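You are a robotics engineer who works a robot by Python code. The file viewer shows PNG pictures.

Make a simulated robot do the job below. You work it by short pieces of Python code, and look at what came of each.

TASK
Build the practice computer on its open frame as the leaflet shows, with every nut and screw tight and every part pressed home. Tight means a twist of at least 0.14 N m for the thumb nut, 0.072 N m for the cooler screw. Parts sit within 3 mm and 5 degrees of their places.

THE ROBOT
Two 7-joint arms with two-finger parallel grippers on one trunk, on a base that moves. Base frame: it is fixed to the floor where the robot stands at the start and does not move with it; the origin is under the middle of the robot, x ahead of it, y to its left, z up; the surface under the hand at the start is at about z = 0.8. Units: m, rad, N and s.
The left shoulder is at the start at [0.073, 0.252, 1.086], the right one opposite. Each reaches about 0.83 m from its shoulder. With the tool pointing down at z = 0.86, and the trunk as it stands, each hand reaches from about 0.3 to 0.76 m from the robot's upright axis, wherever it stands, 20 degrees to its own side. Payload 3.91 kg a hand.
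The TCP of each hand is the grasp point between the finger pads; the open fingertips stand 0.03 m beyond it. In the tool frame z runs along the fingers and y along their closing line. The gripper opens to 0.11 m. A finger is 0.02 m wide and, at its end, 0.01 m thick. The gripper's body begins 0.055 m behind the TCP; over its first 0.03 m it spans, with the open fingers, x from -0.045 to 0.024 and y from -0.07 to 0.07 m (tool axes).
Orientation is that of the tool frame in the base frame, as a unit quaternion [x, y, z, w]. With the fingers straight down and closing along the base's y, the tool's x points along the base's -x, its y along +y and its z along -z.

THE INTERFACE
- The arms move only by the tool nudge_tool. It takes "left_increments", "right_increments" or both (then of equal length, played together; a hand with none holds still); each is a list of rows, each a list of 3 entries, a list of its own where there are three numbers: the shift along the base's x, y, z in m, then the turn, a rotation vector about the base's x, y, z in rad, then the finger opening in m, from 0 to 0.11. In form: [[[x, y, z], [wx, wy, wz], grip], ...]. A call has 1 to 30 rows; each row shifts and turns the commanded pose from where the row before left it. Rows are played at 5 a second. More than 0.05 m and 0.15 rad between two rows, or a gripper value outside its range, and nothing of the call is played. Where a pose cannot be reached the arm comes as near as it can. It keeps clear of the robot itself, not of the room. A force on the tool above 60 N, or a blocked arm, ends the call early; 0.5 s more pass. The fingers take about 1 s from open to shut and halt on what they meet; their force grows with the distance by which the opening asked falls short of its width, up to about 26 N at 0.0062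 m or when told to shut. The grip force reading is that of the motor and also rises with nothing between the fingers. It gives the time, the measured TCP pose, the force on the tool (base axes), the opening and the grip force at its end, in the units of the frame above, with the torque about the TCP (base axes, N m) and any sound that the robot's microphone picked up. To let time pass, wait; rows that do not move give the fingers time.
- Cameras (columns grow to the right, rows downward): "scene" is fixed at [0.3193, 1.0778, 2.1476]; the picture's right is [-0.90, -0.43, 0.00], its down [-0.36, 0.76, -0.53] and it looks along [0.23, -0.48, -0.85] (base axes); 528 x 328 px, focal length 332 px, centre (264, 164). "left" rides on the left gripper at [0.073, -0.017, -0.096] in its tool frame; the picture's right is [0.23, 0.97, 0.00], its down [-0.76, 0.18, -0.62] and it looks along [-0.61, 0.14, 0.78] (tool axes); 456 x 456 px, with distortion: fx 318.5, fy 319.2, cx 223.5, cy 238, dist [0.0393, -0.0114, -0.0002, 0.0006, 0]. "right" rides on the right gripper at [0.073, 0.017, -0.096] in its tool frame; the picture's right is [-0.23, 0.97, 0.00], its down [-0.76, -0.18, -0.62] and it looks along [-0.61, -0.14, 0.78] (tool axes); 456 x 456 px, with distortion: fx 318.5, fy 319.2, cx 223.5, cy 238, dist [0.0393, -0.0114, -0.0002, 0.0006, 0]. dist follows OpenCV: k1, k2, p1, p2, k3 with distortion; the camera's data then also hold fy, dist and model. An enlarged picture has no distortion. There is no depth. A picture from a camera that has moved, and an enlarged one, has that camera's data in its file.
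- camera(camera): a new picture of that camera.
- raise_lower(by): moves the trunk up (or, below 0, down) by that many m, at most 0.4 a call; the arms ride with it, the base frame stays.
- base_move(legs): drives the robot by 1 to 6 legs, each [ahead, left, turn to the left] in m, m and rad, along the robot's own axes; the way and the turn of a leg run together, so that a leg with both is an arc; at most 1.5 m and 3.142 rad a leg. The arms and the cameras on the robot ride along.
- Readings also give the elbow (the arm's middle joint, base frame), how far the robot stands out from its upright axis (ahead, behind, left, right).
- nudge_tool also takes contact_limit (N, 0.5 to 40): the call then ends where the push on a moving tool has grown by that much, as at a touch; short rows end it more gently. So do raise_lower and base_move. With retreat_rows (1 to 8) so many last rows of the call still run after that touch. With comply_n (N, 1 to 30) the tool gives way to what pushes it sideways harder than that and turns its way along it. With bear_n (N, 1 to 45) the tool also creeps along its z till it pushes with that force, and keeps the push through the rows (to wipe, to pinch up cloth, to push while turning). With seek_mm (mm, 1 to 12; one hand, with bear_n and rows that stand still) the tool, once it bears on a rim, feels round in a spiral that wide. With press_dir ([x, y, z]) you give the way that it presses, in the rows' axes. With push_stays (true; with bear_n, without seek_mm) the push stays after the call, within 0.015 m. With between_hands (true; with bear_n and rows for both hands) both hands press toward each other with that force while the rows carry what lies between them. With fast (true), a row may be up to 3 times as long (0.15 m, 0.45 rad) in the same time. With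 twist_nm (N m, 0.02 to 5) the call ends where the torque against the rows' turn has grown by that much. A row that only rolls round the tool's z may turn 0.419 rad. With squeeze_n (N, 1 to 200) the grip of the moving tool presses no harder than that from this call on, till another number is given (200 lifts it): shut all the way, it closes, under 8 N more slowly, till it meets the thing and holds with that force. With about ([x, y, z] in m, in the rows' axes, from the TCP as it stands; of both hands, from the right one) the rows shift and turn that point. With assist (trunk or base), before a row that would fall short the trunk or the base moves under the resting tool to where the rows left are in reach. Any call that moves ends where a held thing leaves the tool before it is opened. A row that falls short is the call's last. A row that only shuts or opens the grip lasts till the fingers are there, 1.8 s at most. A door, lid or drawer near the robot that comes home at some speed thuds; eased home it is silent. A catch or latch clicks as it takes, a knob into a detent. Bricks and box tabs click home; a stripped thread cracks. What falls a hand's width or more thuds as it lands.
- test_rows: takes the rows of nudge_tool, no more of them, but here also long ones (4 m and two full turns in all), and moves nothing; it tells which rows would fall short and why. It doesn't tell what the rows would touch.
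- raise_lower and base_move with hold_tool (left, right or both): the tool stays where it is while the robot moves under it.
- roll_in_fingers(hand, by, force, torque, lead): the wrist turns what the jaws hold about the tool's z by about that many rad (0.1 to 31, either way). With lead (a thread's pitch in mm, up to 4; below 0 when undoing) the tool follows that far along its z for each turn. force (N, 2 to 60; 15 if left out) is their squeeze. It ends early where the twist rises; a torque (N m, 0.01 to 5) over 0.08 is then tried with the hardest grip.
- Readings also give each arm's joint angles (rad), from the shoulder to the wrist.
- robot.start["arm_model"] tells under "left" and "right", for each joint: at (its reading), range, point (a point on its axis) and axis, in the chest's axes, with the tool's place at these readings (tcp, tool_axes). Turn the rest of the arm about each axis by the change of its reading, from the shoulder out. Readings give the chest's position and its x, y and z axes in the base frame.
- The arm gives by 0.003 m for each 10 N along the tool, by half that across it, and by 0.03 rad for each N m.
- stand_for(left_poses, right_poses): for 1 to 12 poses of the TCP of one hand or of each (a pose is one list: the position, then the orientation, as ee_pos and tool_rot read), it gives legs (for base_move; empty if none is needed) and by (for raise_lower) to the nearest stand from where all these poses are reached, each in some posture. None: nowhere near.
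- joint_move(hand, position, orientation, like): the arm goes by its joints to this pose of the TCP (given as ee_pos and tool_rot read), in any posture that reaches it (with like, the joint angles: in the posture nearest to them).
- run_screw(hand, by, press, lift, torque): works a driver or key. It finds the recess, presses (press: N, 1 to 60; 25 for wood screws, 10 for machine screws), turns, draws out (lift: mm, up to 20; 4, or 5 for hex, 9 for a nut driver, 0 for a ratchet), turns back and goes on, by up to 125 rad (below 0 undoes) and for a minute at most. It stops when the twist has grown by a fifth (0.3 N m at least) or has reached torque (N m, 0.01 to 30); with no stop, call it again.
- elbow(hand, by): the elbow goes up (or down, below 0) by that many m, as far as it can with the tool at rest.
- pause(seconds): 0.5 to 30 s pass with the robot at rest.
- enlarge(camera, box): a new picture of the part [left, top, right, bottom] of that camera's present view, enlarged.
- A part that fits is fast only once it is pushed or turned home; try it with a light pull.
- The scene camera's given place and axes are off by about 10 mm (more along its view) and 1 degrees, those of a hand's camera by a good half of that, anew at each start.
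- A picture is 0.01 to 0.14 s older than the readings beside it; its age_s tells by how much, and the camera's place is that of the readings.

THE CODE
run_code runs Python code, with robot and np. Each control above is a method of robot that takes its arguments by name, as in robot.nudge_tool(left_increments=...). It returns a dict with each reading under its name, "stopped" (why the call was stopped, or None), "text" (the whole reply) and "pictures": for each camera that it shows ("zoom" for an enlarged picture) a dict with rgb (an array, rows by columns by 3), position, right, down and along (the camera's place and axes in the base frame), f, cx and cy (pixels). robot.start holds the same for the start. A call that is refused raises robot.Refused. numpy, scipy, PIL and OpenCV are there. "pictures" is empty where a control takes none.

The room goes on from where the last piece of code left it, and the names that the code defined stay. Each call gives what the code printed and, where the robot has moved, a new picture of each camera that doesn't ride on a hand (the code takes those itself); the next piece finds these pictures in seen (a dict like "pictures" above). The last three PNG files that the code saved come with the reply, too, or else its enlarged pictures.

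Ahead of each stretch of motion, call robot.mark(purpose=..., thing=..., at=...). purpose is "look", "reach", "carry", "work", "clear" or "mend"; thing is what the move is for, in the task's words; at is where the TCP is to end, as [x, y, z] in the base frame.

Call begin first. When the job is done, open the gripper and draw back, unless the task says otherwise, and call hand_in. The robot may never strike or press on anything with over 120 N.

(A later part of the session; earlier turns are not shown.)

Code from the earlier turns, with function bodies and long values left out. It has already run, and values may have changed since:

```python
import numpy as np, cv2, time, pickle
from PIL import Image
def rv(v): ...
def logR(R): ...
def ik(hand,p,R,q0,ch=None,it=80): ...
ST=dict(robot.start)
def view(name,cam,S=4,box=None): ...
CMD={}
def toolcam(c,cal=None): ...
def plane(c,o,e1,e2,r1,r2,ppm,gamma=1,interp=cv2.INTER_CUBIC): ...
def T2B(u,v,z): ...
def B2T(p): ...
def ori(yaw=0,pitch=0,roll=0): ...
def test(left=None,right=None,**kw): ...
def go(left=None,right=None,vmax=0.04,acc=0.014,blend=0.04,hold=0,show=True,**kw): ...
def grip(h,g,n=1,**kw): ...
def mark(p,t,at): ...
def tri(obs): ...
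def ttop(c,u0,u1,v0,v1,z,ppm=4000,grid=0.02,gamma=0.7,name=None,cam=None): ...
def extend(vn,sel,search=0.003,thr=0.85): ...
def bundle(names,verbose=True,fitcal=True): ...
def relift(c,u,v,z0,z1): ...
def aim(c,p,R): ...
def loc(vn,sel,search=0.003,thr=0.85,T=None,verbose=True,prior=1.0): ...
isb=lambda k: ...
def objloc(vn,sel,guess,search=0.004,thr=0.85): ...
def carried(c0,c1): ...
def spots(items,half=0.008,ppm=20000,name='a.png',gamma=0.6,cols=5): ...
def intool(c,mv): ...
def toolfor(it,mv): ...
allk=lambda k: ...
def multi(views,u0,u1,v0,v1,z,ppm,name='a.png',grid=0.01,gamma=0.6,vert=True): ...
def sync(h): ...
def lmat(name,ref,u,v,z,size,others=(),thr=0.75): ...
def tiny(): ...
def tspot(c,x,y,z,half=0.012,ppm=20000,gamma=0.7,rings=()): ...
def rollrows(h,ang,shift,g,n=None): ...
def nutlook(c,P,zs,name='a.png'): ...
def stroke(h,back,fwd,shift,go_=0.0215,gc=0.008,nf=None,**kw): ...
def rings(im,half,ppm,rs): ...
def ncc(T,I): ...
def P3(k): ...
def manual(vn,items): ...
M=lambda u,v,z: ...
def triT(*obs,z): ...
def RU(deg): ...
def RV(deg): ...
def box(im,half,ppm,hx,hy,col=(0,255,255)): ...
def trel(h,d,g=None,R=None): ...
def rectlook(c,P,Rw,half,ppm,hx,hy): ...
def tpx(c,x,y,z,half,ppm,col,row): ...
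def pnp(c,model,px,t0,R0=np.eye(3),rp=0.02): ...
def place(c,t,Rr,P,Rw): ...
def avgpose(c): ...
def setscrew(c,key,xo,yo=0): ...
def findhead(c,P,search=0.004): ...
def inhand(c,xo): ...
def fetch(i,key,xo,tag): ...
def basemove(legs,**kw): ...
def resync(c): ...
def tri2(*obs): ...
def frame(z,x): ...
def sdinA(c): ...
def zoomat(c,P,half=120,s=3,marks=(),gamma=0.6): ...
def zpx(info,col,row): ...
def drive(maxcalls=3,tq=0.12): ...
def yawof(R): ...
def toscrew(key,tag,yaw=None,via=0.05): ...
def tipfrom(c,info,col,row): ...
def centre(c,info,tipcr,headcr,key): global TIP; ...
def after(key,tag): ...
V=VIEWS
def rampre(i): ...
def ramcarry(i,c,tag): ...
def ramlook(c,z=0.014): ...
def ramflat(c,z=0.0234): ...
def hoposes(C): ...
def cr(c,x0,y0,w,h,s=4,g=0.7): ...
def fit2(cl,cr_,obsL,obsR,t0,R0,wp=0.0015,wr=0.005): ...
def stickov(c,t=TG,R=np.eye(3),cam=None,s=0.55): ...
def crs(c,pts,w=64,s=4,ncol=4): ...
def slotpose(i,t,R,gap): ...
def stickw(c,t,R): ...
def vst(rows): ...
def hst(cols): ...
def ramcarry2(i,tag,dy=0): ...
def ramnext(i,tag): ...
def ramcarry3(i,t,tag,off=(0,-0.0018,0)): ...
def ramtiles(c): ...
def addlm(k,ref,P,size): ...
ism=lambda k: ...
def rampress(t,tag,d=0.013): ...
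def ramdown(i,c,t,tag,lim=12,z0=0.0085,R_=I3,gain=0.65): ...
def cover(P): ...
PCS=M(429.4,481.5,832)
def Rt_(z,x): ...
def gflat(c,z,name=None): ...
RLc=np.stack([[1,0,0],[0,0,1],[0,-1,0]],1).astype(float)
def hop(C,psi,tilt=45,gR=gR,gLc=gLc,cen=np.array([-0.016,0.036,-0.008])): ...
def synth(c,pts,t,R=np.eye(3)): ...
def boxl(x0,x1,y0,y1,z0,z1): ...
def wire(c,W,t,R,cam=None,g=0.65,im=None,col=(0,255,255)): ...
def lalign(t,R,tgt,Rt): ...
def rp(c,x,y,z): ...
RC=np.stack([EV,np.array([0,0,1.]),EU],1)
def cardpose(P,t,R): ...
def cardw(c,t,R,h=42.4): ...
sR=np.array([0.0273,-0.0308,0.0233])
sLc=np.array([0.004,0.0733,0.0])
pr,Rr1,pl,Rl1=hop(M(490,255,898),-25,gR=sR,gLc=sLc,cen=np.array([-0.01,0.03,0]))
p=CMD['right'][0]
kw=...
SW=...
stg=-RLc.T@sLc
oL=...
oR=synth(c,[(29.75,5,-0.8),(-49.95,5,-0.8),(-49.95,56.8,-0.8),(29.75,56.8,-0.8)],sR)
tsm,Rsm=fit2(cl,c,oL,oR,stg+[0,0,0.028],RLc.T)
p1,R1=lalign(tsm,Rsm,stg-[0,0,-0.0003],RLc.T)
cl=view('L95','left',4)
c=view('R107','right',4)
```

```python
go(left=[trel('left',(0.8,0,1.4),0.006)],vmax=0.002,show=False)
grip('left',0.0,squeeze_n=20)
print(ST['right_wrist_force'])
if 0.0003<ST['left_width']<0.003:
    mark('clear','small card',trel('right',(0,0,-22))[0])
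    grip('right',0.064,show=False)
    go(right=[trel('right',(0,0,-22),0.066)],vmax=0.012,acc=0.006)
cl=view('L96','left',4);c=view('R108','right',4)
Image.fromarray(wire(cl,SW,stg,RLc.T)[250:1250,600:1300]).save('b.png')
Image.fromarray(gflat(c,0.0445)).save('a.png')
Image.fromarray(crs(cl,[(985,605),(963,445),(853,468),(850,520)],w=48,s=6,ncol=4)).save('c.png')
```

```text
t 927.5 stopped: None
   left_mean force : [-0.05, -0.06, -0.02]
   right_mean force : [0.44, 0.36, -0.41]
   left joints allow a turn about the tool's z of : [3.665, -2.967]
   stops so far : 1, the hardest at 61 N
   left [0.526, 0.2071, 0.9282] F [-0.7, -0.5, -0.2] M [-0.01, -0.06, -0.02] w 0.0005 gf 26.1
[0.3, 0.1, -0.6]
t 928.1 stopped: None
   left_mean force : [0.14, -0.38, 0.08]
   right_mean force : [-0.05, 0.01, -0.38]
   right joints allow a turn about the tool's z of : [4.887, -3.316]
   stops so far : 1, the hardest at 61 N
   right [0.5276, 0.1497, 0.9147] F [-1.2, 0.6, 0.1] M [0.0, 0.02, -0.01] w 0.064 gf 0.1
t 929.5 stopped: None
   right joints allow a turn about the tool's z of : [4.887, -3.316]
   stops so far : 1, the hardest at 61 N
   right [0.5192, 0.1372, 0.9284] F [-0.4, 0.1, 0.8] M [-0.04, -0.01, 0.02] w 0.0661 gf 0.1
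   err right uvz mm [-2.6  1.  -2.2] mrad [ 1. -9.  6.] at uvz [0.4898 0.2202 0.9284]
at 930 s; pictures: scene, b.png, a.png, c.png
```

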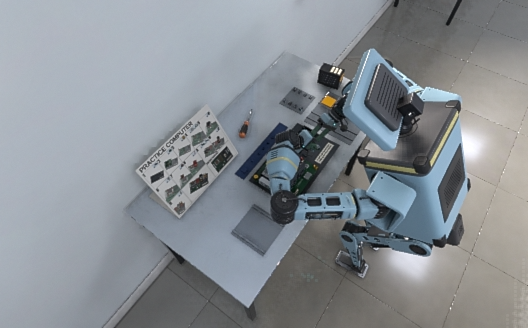

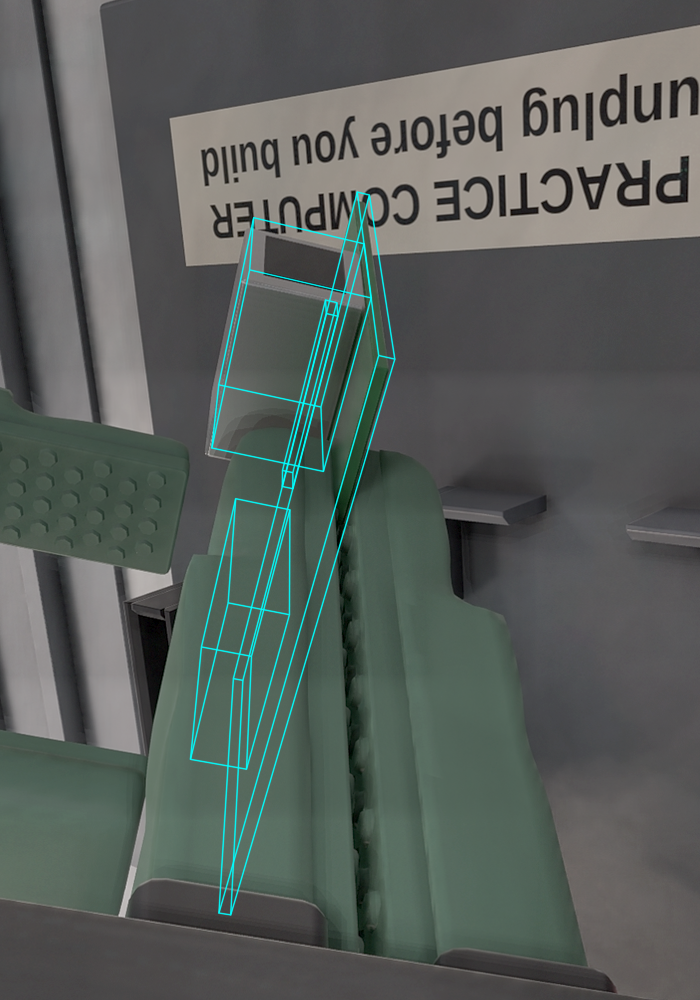

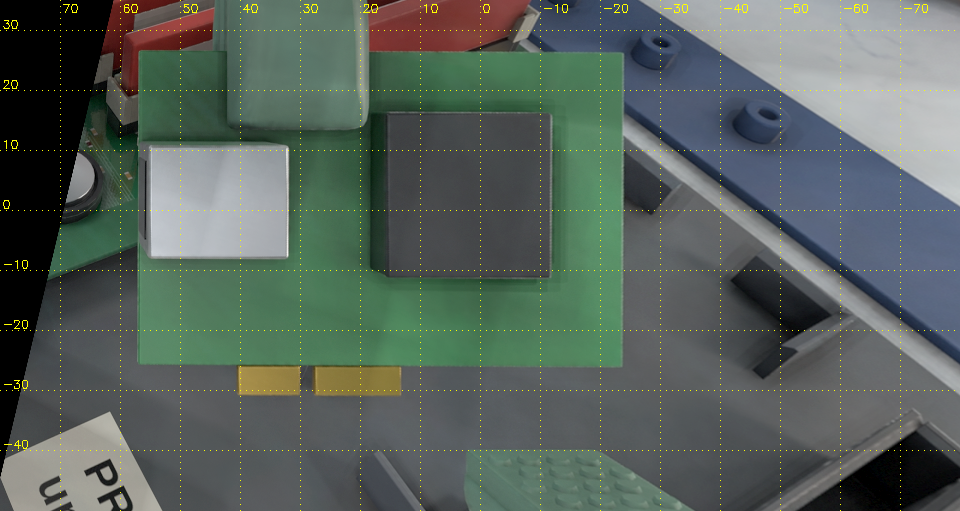

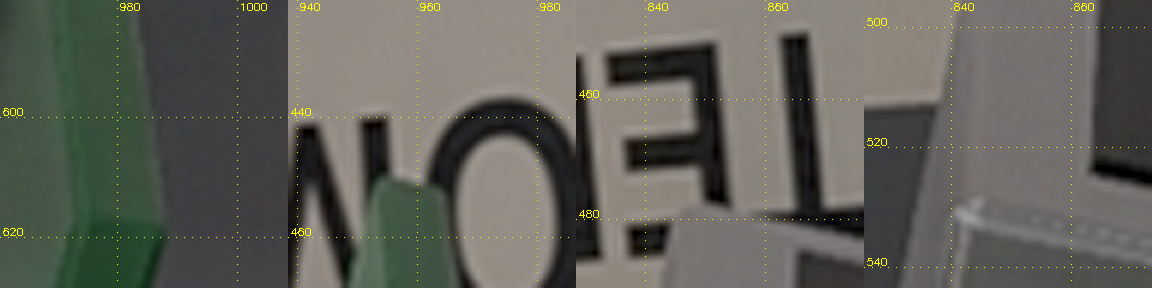

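```python
oL=[((29.75,56.8,-0.8),(973,616)),((29.75,56.8,0.8),(988.5,619.5)),((29.75,5,-0.8),(954,449)),((29.75,5,0.8),(964.5,451.5))]
oR=[((29.75,5,-0.8),rp(c,57.2,-25.6,44.5)),((-49.95,5,-0.8),rp(c,-23.6,-26.0,44.5)),((-49.95,56.8,-0.8),rp(c,-23.7,26.3,44.5)),((29.75,56.8,-0.8),rp(c,57.1,26.5,44.5))]
tsm,Rsm=fit2(cl,c,oL,oR,stg,RLc.T);print('rel rot',logR(Rsm@RLc)*1e3)
r=robot.enlarge(camera='scene',box=[300,50,388,105]);z=r['pictures']['zoom'];Image.fromarray(cv2.resize(z['rgb'],None,fx=2,fy=2,interpolation=cv2.INTER_CUBIC)).save('b.png')
zc=dict(z);
Image.fromarray(hst([ttop(V['R0'],0.55,0.78,-0.32,-0.13,0.8003,3000,0.02),ttop(V['R0'],0.55,0.78,-0.32,-0.13,0.895,3000,0.02)])).save('a.png')
Image.fromarray(hst([ttop(None,0.55,0.78,-0.32,-0.13,zz,3000,0.02,cam=zc) for zz in(0.8003,0.895)])).save('c.png')
```

```text
res [-0.2 -0.2  0.3  0.1 -0.8 -0.2  0.7  0.4  0.  -0.1 -0.5 -0.2  0.6 -0.1 -0.   0.2  0.1 -0.1 -0.1 -0.2  0.5 -0. ]
rel corr [ 0.2 -0.1 -0.1 -0.8  2.3 -0.2]
t [-4.96 -0.54 73.42] rot mrad [-1570.7    -5.6    11.4]
rel rot [ 0.0673  3.7069 10.8431]
at 930 s; pictures: b.png, a.png, c.png
```

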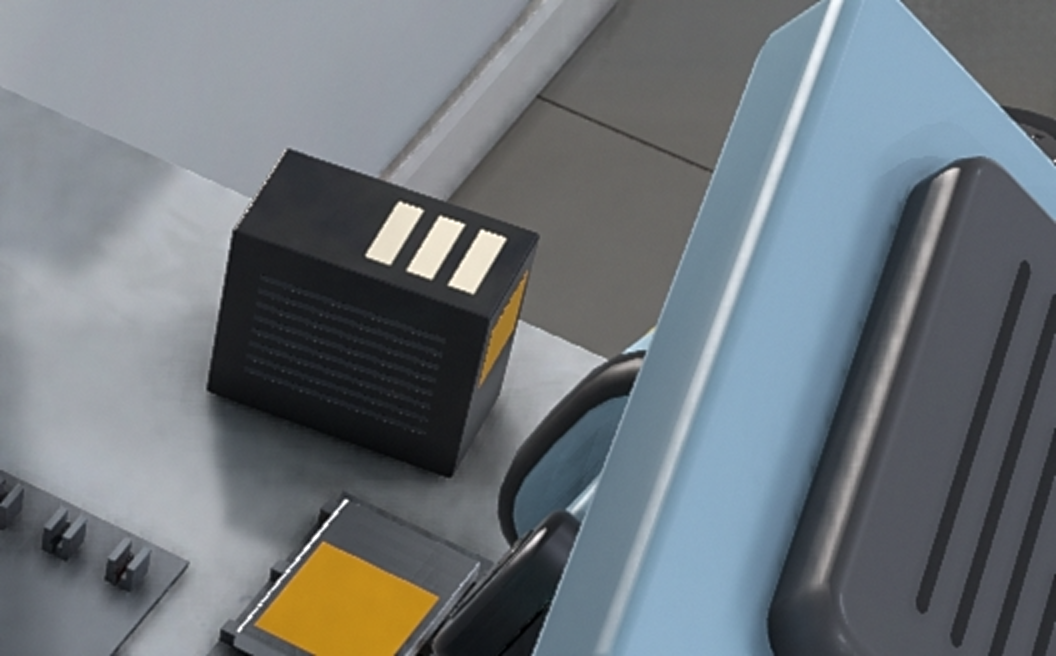

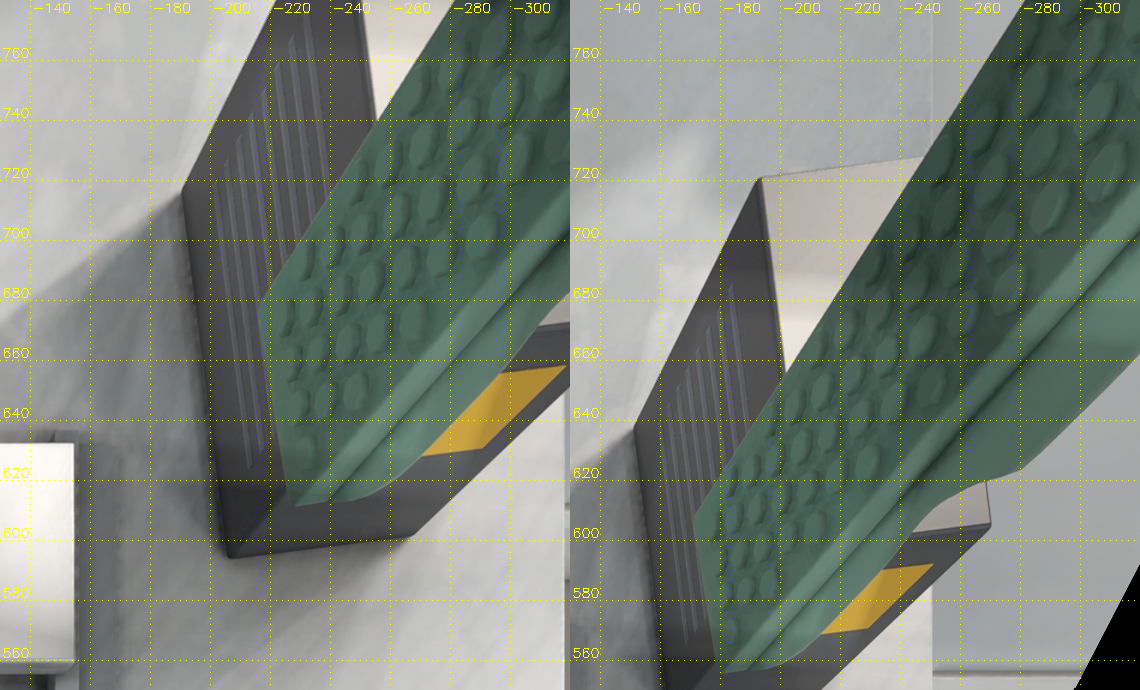

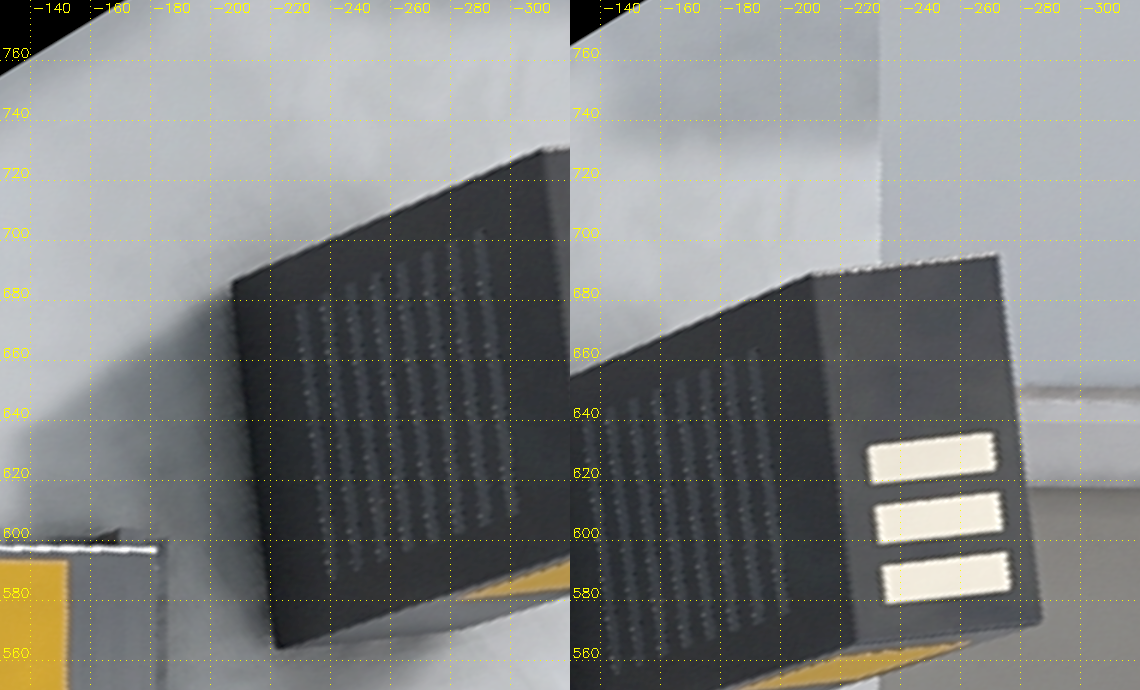

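```python
tsm=np.array([-0.00496,-0.00025,0.0734]);Rsm=rv([0,0.003,0.001])@RLc.T
tp,Rt=cardpose(PCS+[0,0,0.007],tsm,Rsm);print(B2T(tp)*1e3)
pL=CMD['left'][0];pR=CMD['right'][0]
L=[(pL+T2B(-0.01,0.04,0.04),None),(tp+T2B(-0.003,-0.03,0.06),Rt),(tp+[0,0,0.025],Rt),(tp,Rt)]
PSU=M(659.3,-229,800.3)
Rr=[(pR+T2B(0,-0.07,0.025),None,0.07),(PSU+T2B(-0.01,0.04,0.175),ori(7),0.085),(PSU+[0,0,0.15],ori(7),0.085)]
test(left=L,right=Rr)
test(right=Rr+[(PSU+[0,0,0.09],ori(7),0.085)])
print(ik('right',PSU+[0,0,0.09],ori(7),np.array(ST['right_joint angles'])),ST['right_joint angles'])
tiny()
```

```text
[429.6449 486.6804 912.3848]
16 rows: every row is in reach
17 rows: every row is in reach
(array([ 2.121 ,  0.8884, -1.5797,  1.1632, -1.5705,  1.5665, -2.982 ]), np.float64(0.0039971383580175365)) [1.922, 0.614, -1.426, 2.208, -2.053, 0.984, -1.045]
at 930 s; pictures: scene, t.png
```

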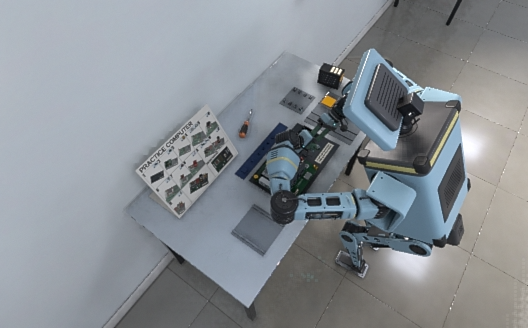

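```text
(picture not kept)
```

```python
L=[(M(458,320,965),None),(M(424,455,975),Rt),(tp+[0,0,0.022],Rt),(tp,Rt)]
mark('carry','small card',tp-[0,0,0.012])
go(left=L,right=Rr,vmax=0.026,acc=0.006,blend=0.025)
cl=view('L97','left',6);loc('L97',ism,thr=0.75);cardw(cl,tsm,Rsm,13.45)
im=wire(cl,SW,tsm,Rsm)
Image.fromarray(im[::2,::2]).save('a.png');Image.fromarray(im[500:1200,1100:1700]).save('b.png')
```

```text
t 934.9 stopped: None
   left joints allow a turn about the tool's z of : [2.443, -3.316]
   right joints allow a turn about the tool's z of : [5.934, 0.0]
   stops so far : 1, the hardest at 61 N
   left [0.5037, 0.4113, 0.912] F [0.5, -0.3, -0.3] M [0.0, -0.03, 0.0] w 0.0005 gf 25.9
   right [0.6093, -0.3338, 0.9493] F [0.0, 0.1, -0.2] M [0.03, 0.02, 0.01] w 0.0848 gf 0.1
   err left uvz mm [ 0.1  1.4 -0.4] mrad [2. 8. 6.] at uvz [0.4298 0.488  0.912 ]
   err right uvz mm [-3.7 -0.8 -1. ] mrad [ 5. -7.  6.] at uvz [ 0.6556 -0.2298  0.9493]
L97 n 6 med 0.16 out 0 vs reading [-0.2 -0.5 -0.5  0.1  0.2  0.7] | uvz [429.54 487.88 910.11] true-cmd [-0.11  1.2  -2.27] [2.9 8.6 7.7]
(13.45, 0, 0) [428.6  496.35 836.76]
(0, 0, 0) [428.7  482.9  836.72]
(-13.45, 0, 0) [428.8  469.45 836.68]
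(0, 60, 0) [429.22 482.74 896.71]
at 935 s; pictures: scene, a.png, b.png
```

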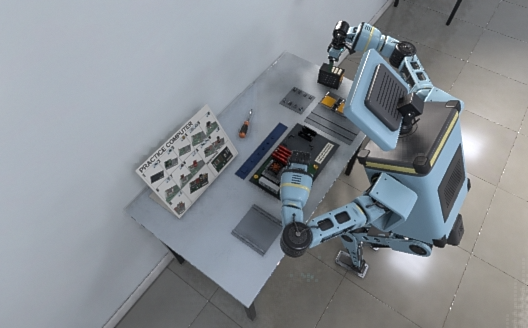

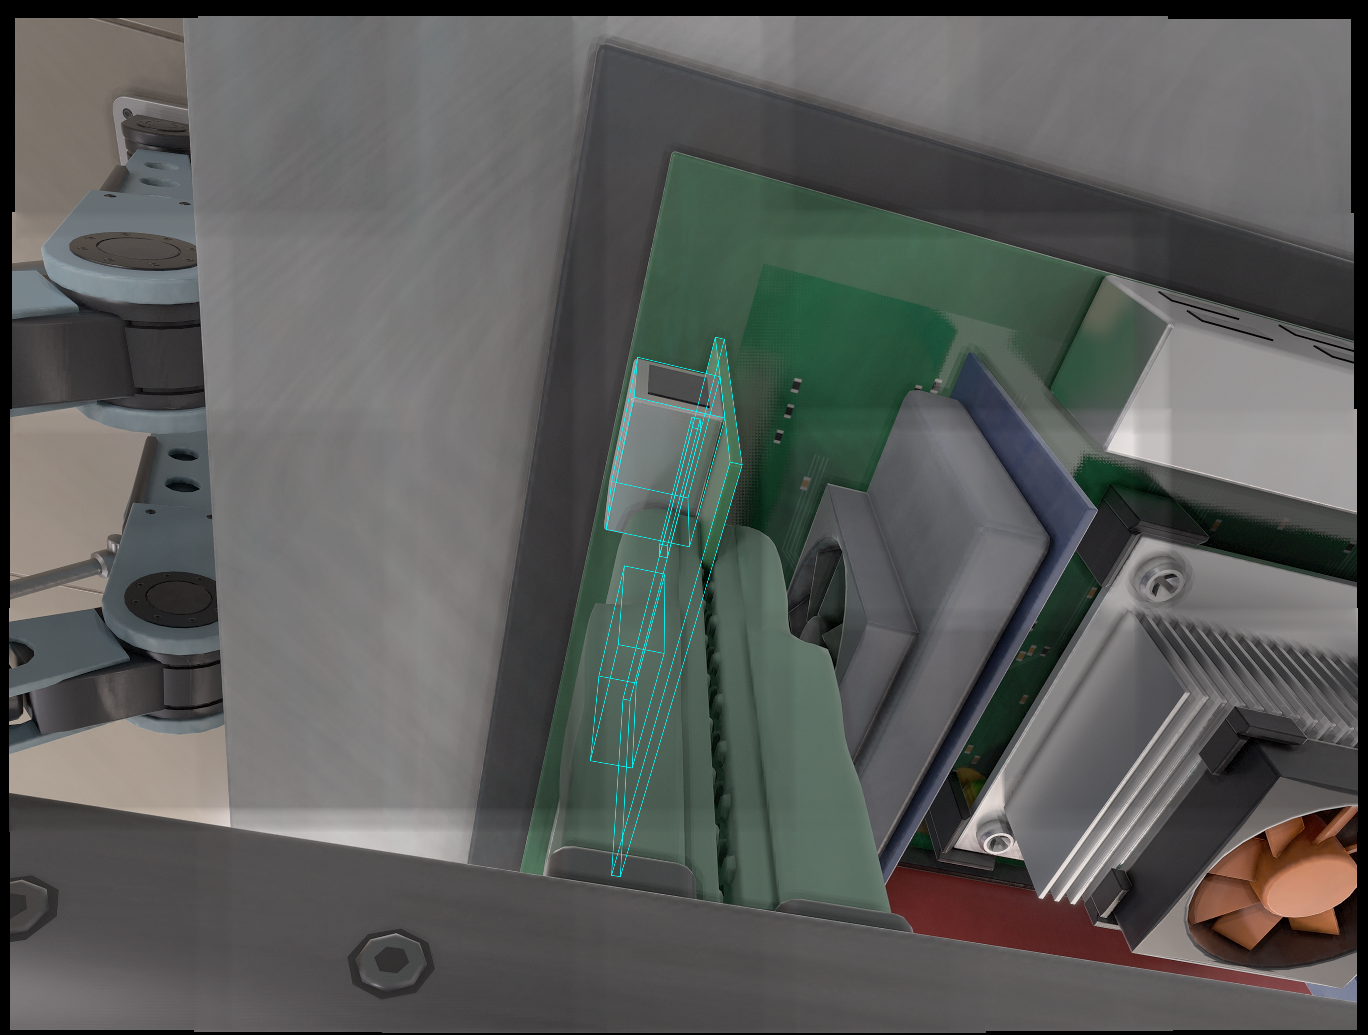

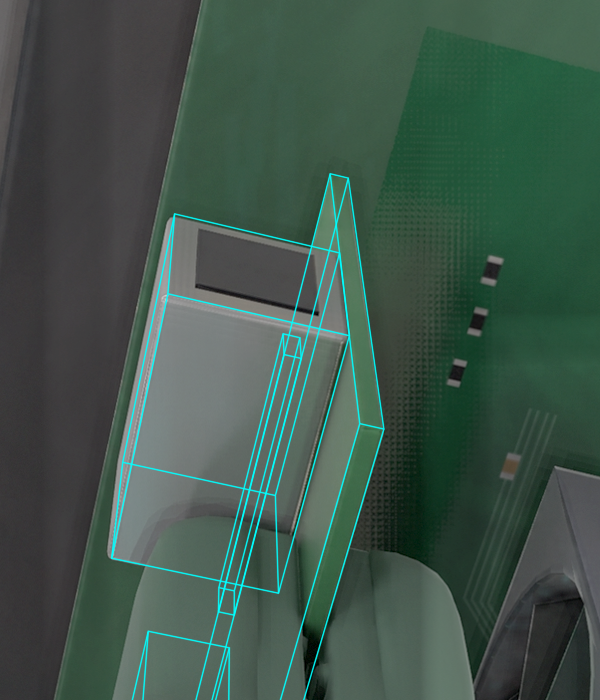

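```python
PCS=M(429.6,481.4,832)
def lcorr(cl,t,R_,P,Rw,gain,h='left'):
    p,R=place(cl,t,R_,P,Rw)
    p0,R0_=CMD[h];o0=p0+R0_@t;o1=p+R@t
    o1[:2]=o0[:2]+gain*(o1[:2]-o0[:2]);return o1-R@t,R
p,R=lcorr(cl,tsm,Rsm,PCS+[0,0,0.0018],RC,0.85)
go(left=[(p,R)],vmax=0.002,acc=0.001,contact_limit=4,show=False);print(LAST['stopped'])
cl=view('L98','left',6);loc('L98',ism,thr=0.75);cardw(cl,tsm,Rsm,13.45)
e=B2T(cl['pose'][0]+cl['pose'][1]@tsm-PCS)*1e3;print(e)
if np.abs(e[:2]).max()<1.2:
    p,R=lcorr(cl,tsm,Rsm,PCS+[0,0,0.0012],RC,0.7)
    mark('work','small card',p-[0,0,0.006])
    go(left=[(p,R),(p-[0,0,0.010],R)],vmax=0.0012,acc=0.001,blend=0.0005,contact_limit=11,squeeze_n=200)
    cl=view('L99','left',6);loc('L99',ism,thr=0.75);cardw(cl,tsm,Rsm,13.45)
Image.fromarray(wire(cl,SW,tsm,Rsm)[500:1200,1100:1700]).save('b.png')
```

```text
None
L98 n 6 med 0.08 out 0 vs reading [-0.3  0.3 -0.4  0.1  0.2  0.9] | uvz [430.11 486.79 907.94] true-cmd [ 0.29  1.18 -1.52] [4.5 3.2 6.6]
(13.45, 0, 0) [430.27 495.17 834.57]
(0, 0, 0) [430.25 481.72 834.54]
(-13.45, 0, 0) [430.24 468.27 834.52]
(0, 60, 0) [429.93 481.63 894.54]
[0.6523 0.3247 2.5448]
t 938.8 stopped: stopped in row 11 (left hand): the force on the tool changed by as much as was asked; the commanded pose now lies on the row's line, as far along as the tool got
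   left joints allow a turn about the tool's z of : [2.443, -3.316]
   heard : snap
   stops so far : 1, the hardest at 61 N
   stopped in row 11 (left hand) : the force on the tool changed by as much as was asked; the commanded pose now lies on the row's line, as far along as the tool got
   left [0.5031, 0.4101, 0.9039] F [-1.1, 2.3, 0.3] M [0.07, 0.0, -0.04] w 0.0005 gf 26.1
   err left uvz mm [-0.4  1.3  5.8] mrad [6. 7. 4.] at uvz [0.4294 0.4868 0.9039]
L99 n 5 med 0.17 out 0 vs reading [ 0.2 -0.2 -0.7  0.1  0.1  0.4] | uvz [429.77 486.96 901.08] true-cmd [ 0.41  0.2  -2.82] [4.6 6.7 5.2]
(13.45, 0, 0) [429.28 495.24 827.7 ]
(0, 0, 0) [429.26 481.79 827.7 ]
(-13.45, 0, 0) [429.24 468.34 827.7 ]
(0, 60, 0) [429.47 481.78 887.7 ]
at 939 s; pictures: scene, b.png
```

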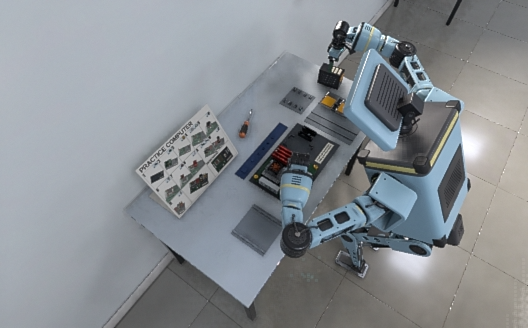

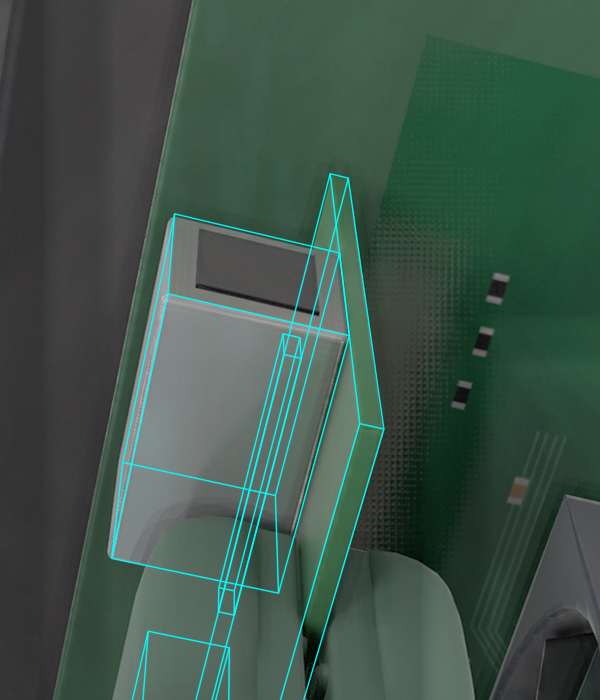

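```python
p=CMD['left'][0].copy()
go(left=[(p-[0,0,0.005],None)],vmax=0.002,acc=0.001,hold=1,show=False);print('press',ST['left_wrist_force'],ST['left_ee_pos'],LAST['text'].count('snap'))
go(left=[(p+[0,0,0.002],None)],vmax=0.003,acc=0.002,hold=2,show=False);print('pull',ST['left_mean force'],ST['left_ee_pos'])
cl=view('L100','left',6);loc('L100',ism,thr=0.75);cardw(cl,tsm,Rsm,13.45)
c=view('R109','right',4)
Image.fromarray((255*(c['rgb'][::2,::2]/255.)**0.7).astype(np.uint8)).save('b.png')
Image.fromarray(ttop(c,0.58,0.74,-0.29,-0.17,0.8992,5000,0.01)).save('a.png')
print(cover(M(500,250,820)),cover(M(625,250,820)))
```

```text
press [-1.7, 4.3, 12.3] [0.5031, 0.4101, 0.9039] 0
pull [-1.18, 2.26, -5.43] [0.5032, 0.4101, 0.9039]
L100 n 5 med 0.16 out 0 vs reading [ 0.2 -0.2 -0.9  0.2  0.2  0.6] | uvz [429.8  487.02 900.94] true-cmd [ 0.44  0.25 -4.96] [3.1 7.  5.2]
(13.45, 0, 0) [429.28 495.19 827.54]
(0, 0, 0) [429.27 481.74 827.56]
(-13.45, 0, 0) [429.25 468.29 827.58]
(0, 60, 0) [429.5  481.82 887.56]
[('L0', 326, [366.0, 312.0, 1156.0]), ('R0', 398, [358.0, -12.0, 1231.0]), ('R1', 350, [468.0, 318.0, 1231.0]), ('R2', 280, [381.0, 210.0, 1079.0]), ('R3', 280, [381.0, 210.0, 1079.0]), ('R4', 280, [381.0, 210.0, 1079.0]), ('R7', 213, [350.0, 319.0, 975.0]), ('R10', 180, [448.0, 391.0, 956.0]), ('R21', 126, [538.0, 318.0, 965.0]), ('R22', 121, [538.0, 317.0, 957.0]), ('R23', 118, [537.0, 317.0, 955.0]), ('R24', 123, [537.0, 317.0, 961.0]), ('R25', 119, [538.0, 316.0, 956.0]), ('L18', 448, [527.0, 564.0, 1142.0]), ('L20', 285, [456.0, 413.0, 1141.0]), ('L21', 288, [600.0, 405.0, 1124.0]), ('R92', 149, [487.0, 348.0, 983.0]), ('R93', 143, [485.0, 348.0, 974.0]), ('R94', 140, [485.0, 347.0, 970.0]), ('R95', 136, [485.0, 347.0, 965.0]), ('R96', 210, [497.0, 350.0, 1045.0]),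 ('R97', 232, [347.0, 176.0, 1046.0])] [('L0', 397, [366.0, 312.0, 1156.0]), ('R0', 476, [358.0, -12.0, 1231.0]), ('R1', 426, [468.0, 318.0, 1231.0]), ('R2', 357, [381.0, 210.0, 1079.0]), ('R3', 357, [381.0, 210.0, 1079.0]), ('R4', 357, [381.0, 210.0, 1079.0]), ('R34', 174, [719.0, 344.0, 951.0]), ('L11', 323, [564.0, 571.0, 1115.0]), ('L12', 364, [568.0, 542.0, 1114.0]), ('L15', 292, [531.0, 389.0, 1145.0]), ('R51', 233, [610.0, 199.0, 1052.0]), ('L18', 442, [527.0, 564.0, 1142.0]), ('L19', 353, [452.0, 488.0, 1124.0]), ('L20', 361, [456.0, 413.0, 1141.0]), ('L23', 371, [536.0, 523.0, 1124.0]), ('L24', 327, [572.0, 484.0, 1106.0]), ('L76', 194, [615.0, 422.0, 985.0]), ('R84', 229, [488.0, 364.0, 984.0]), ('R85', 233, [489.0, 364.0, 992.0]), ('R86', 235, [486.0, 366.0, 991.0]), ('R87', 226, [487.0, 366.0, 981.0]), ('R92', 225, [487.0, 348.0, 983.0]), ('R96', 277, [497.0, 350.0, 1045.0]), ('R97', 298, [347.0, 176.0, 1046.0])]
at 941 s; pictures: scene, b.png, a.png
```

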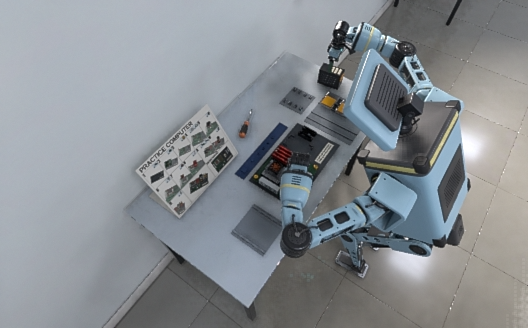

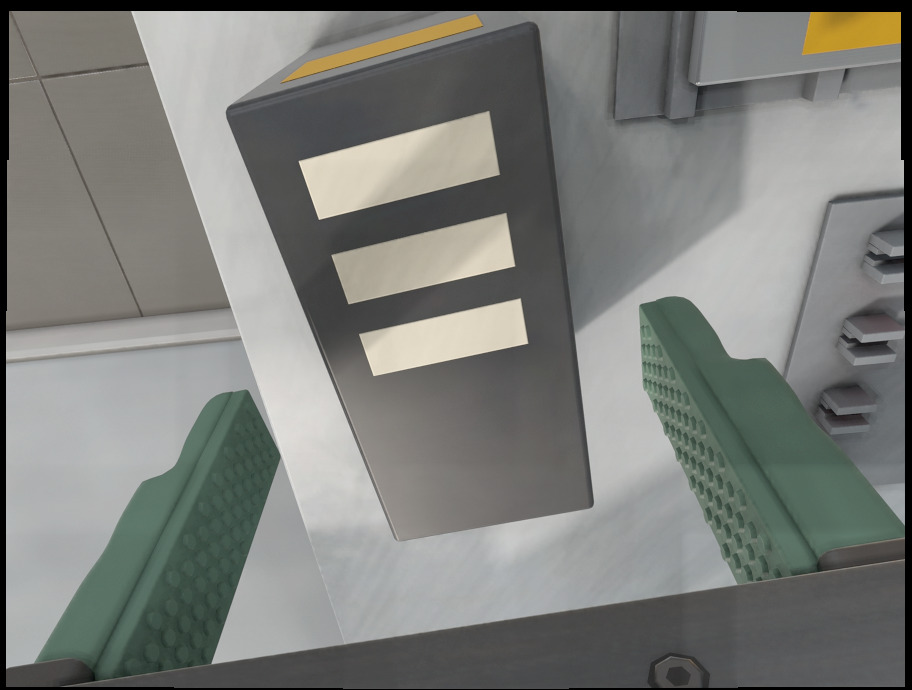

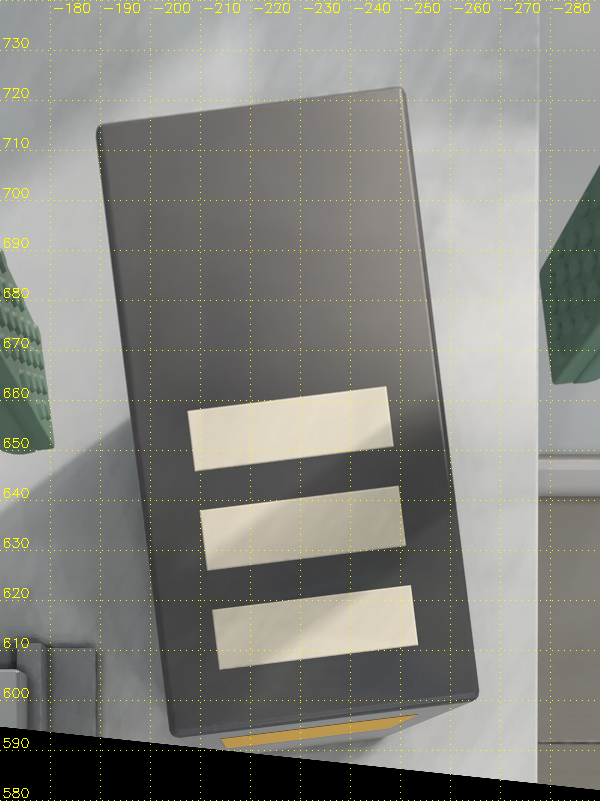

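```python
Image.fromarray(hst([ttop(V[k],0.485,0.64,0.205,0.295,0.8108,6000,0.01,0.5) for k in('R51','R1')])).save('a.png')
Image.fromarray(hst([ttop(V[k],0.485,0.64,0.205,0.295,0.825,6000,0.01,0.5) for k in('R51','R1')])).save('b.png')
```

```text
at 941 s; pictures: a.png, b.png
```

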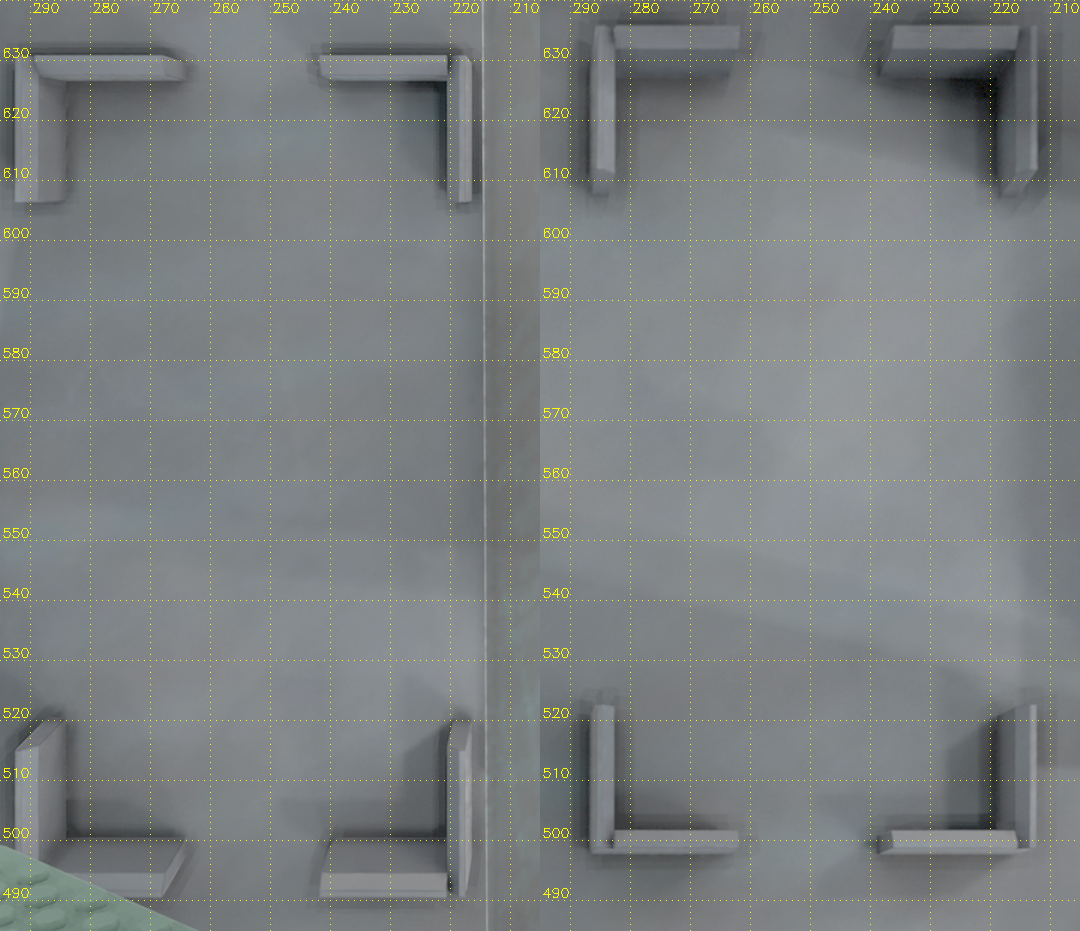

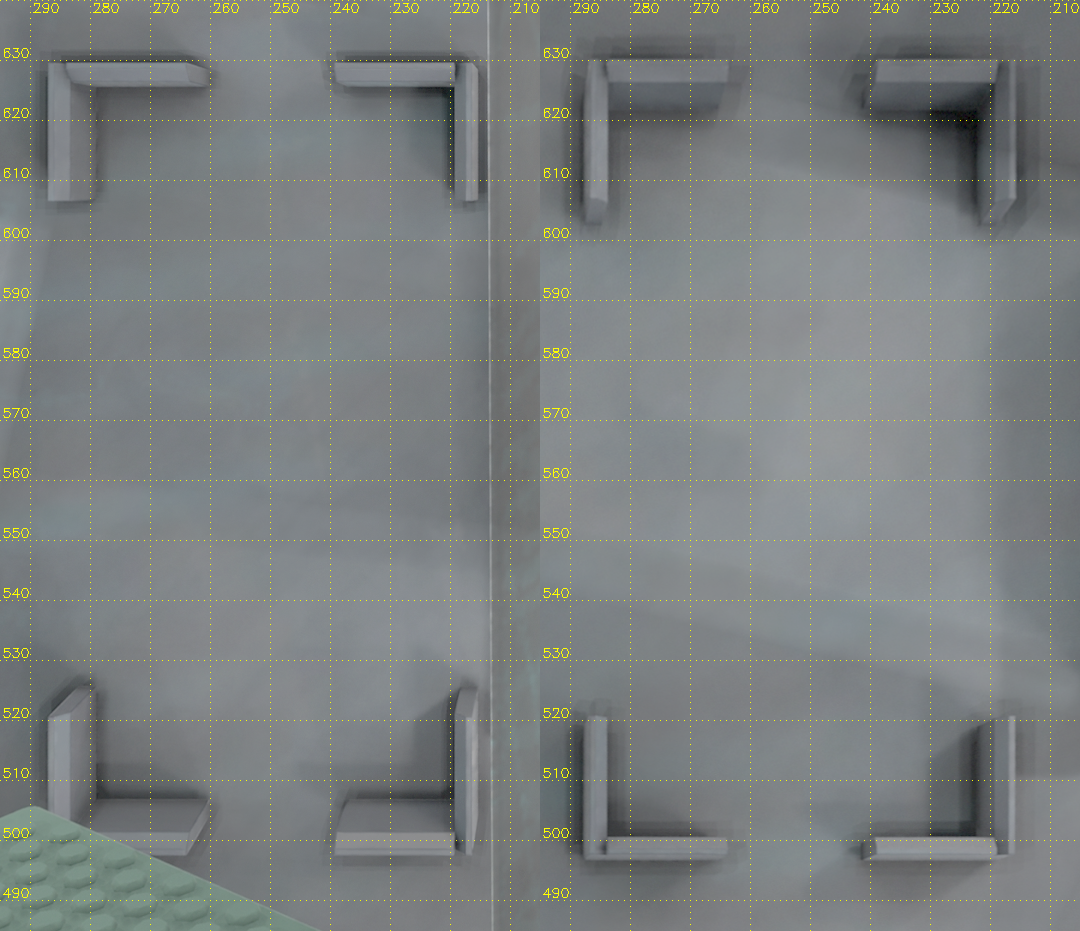

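```python
p=CMD['left'][0].copy();p[2]-=0.002
mark('clear','small card',M(390,560,1000))
go(left=[(p,None,0.012)],vmax=0.003,hold=1,show=False)
c['pose']=avgpose(c)
PSU=M(657.6,-227.5,800.3)
q,R=aim(c,PSU+[0,0,0.072],ori(7))
mark('reach','power supply',q)
go(left=[(p+[0,0,0.04],None,0.014),(M(390,560,1000),ori(-70),0.06)],right=[(q+[0,0,0.045],R,0.082),(q,R,0.076)],vmax=0.022,acc=0.007,blend=0.02)
c=view('R110','right',4)
def pflat(c,z):
    im=plane(toolcam(c),[0.075,0.045,z],[-1,0,0],[0,-1,0],(0,0.15),(0,0.09),6000,0.6).copy()
    for x in range(-70,75,10):
        col=int(round((75-x)*6));im[::6,col]=(255,255,0);cv2.putText(im,str(x),(col+2,12),0,0.4,(255,255,0),1)
    for y in range(-40,45,10):
        r=int(round((45-y)*6));im[r,::6]=(255,255,0);cv2.putText(im,str(y),(2,r-2),0,0.4,(255,255,0),1)
    return im
Image.fromarray(pflat(c,-0.027)).save('a.png');print(B2T(avgpose(c)[0])*1e3)
```

```text
t 945.0 stopped: None
   left joints allow a turn about the tool's z of : [2.618, -3.142]
   right joints allow a turn about the tool's z of : [5.934, 0.0]
   stops so far : 1, the hardest at 61 N
   left [0.4763, 0.4882, 0.9984] F [-0.1, -0.1, 0.5] M [-0.01, 0.0, 0.04] w 0.0599 gf 0.0
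   right [0.6108, -0.3323, 0.8726] F [1.0, -0.8, 0.8] M [0.02, 0.01, -0.02] w 0.0772 gf 0.2
   err left uvz mm [ 0.2 -0.6 -1.6] mrad [-3.  2.  2.] at uvz [0.3902 0.5594 0.9984]
   err right uvz mm [-4.1  0.1 -1.6] mrad [ 4. -7.  6.] at uvz [ 0.6569 -0.2281  0.8726]
[ 656.6626 -227.4301  871.904 ]
at 945 s; pictures: scene, a.png
```

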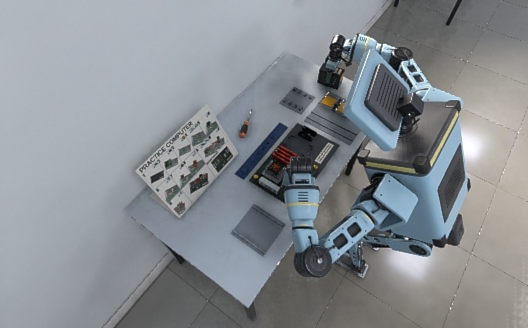

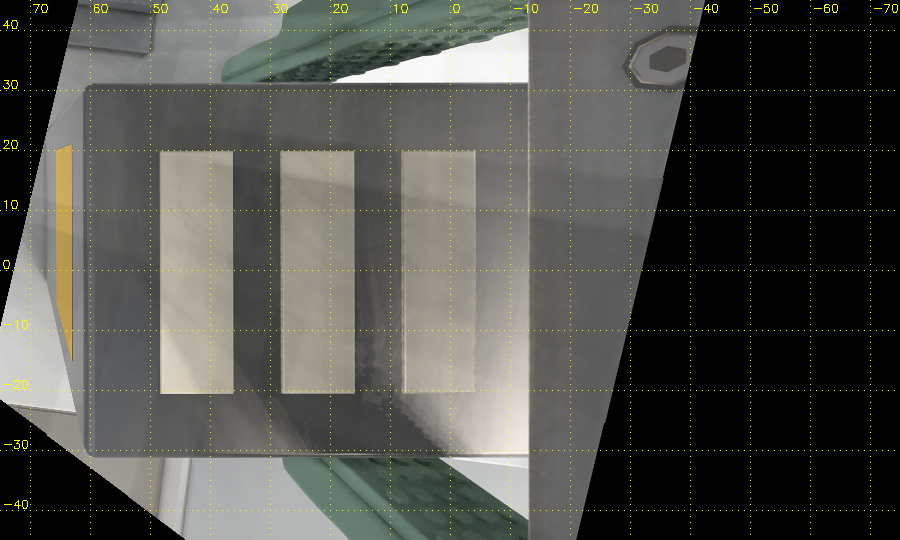

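```python
grip('right',0.05,squeeze_n=200)
p=CMD['right'][0]
mark('carry','power supply',M(563.5,252,883))
go(right=[(p+[0,0,0.022],None)],vmax=0.005,acc=0.002,hold=2)
c=view('R111','right',4)
Image.fromarray(pflat(c,-0.027)).save('a.png')
```

```text
t 945.5 stopped: None
   left_mean force : [-0.29, 0.21, 0.32]
   right_mean force : [-0.25, 0.0, -0.22]
   right joints allow a turn about the tool's z of : [5.934, 0.0]
   stops so far : 1, the hardest at 61 N
   right [0.6103, -0.3325, 0.8729] F [-1.0, 0.8, 0.4] M [0.01, -0.02, 0.01] w 0.0631 gf 26.0
t 947.5 stopped: None
   left_mean force : [-0.29, 0.04, 0.1]
   right_mean force : [0.05, -0.01, -9.04]
   right joints allow a turn about the tool's z of : [5.934, 0.0]
   stops so far : 1, the hardest at 61 N
   right [0.6115, -0.3339, 0.8951] F [0.4, -0.5, -9.2] M [-0.02, 0.0, 0.02] w 0.0631 gf 26.4
   err right uvz mm [-3.1 -1.3 -1.1] mrad [ 4. -7.  6.] at uvz [ 0.6578 -0.2295  0.8951]
at 948 s; pictures: scene, a.png
```

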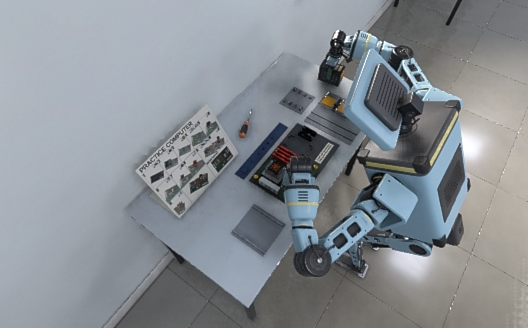

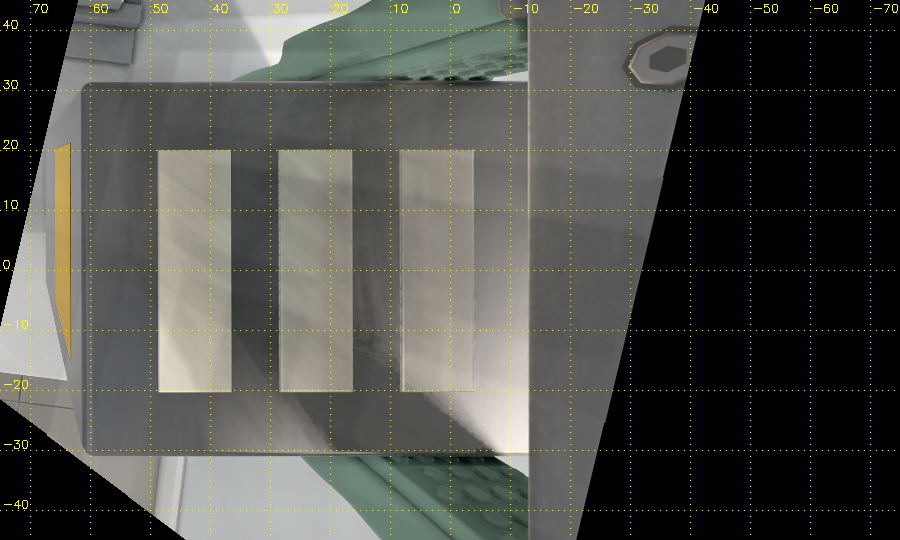

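```python
tps=np.array([-0.0005,0.0002,0.072])
PG=M(563.5,252,810.8)
tp=PG+[0,0,0.0225]-ori(0)@tps+T2B(0.003,0,0)
p=CMD['right'][0]
go(right=[(M(652,-205,930),None),(tp*[1,1,0]+[0,0,0.931],ori(0)),(tp,ori(0))],vmax=0.024,acc=0.004,blend=0.02)
c=view('R112','right',6);loc('R112',ism,thr=0.7)
Image.fromarray(pflat(c,-0.027)).save('a.png')
Image.fromarray((255*(c['rgb'][::2,::2]/255.)**0.6).astype(np.uint8)).save('b.png')
```

```text
t 953.6 stopped: None
   right joints allow a turn about the tool's z of : [4.887, -1.047]
   stops so far : 1, the hardest at 61 N
   right [0.5973, 0.1568, 0.9042] F [0.1, 0.0, -10.0] M [0.0, 0.0, 0.0] w 0.0631 gf 25.9
   err right uvz mm [-2.3  0.4 -1.1] mrad [ 9. -7. 10.] at uvz [0.5637 0.2522 0.9042]
no landmarks
at 954 s; pictures: scene, a.png, b.png
```

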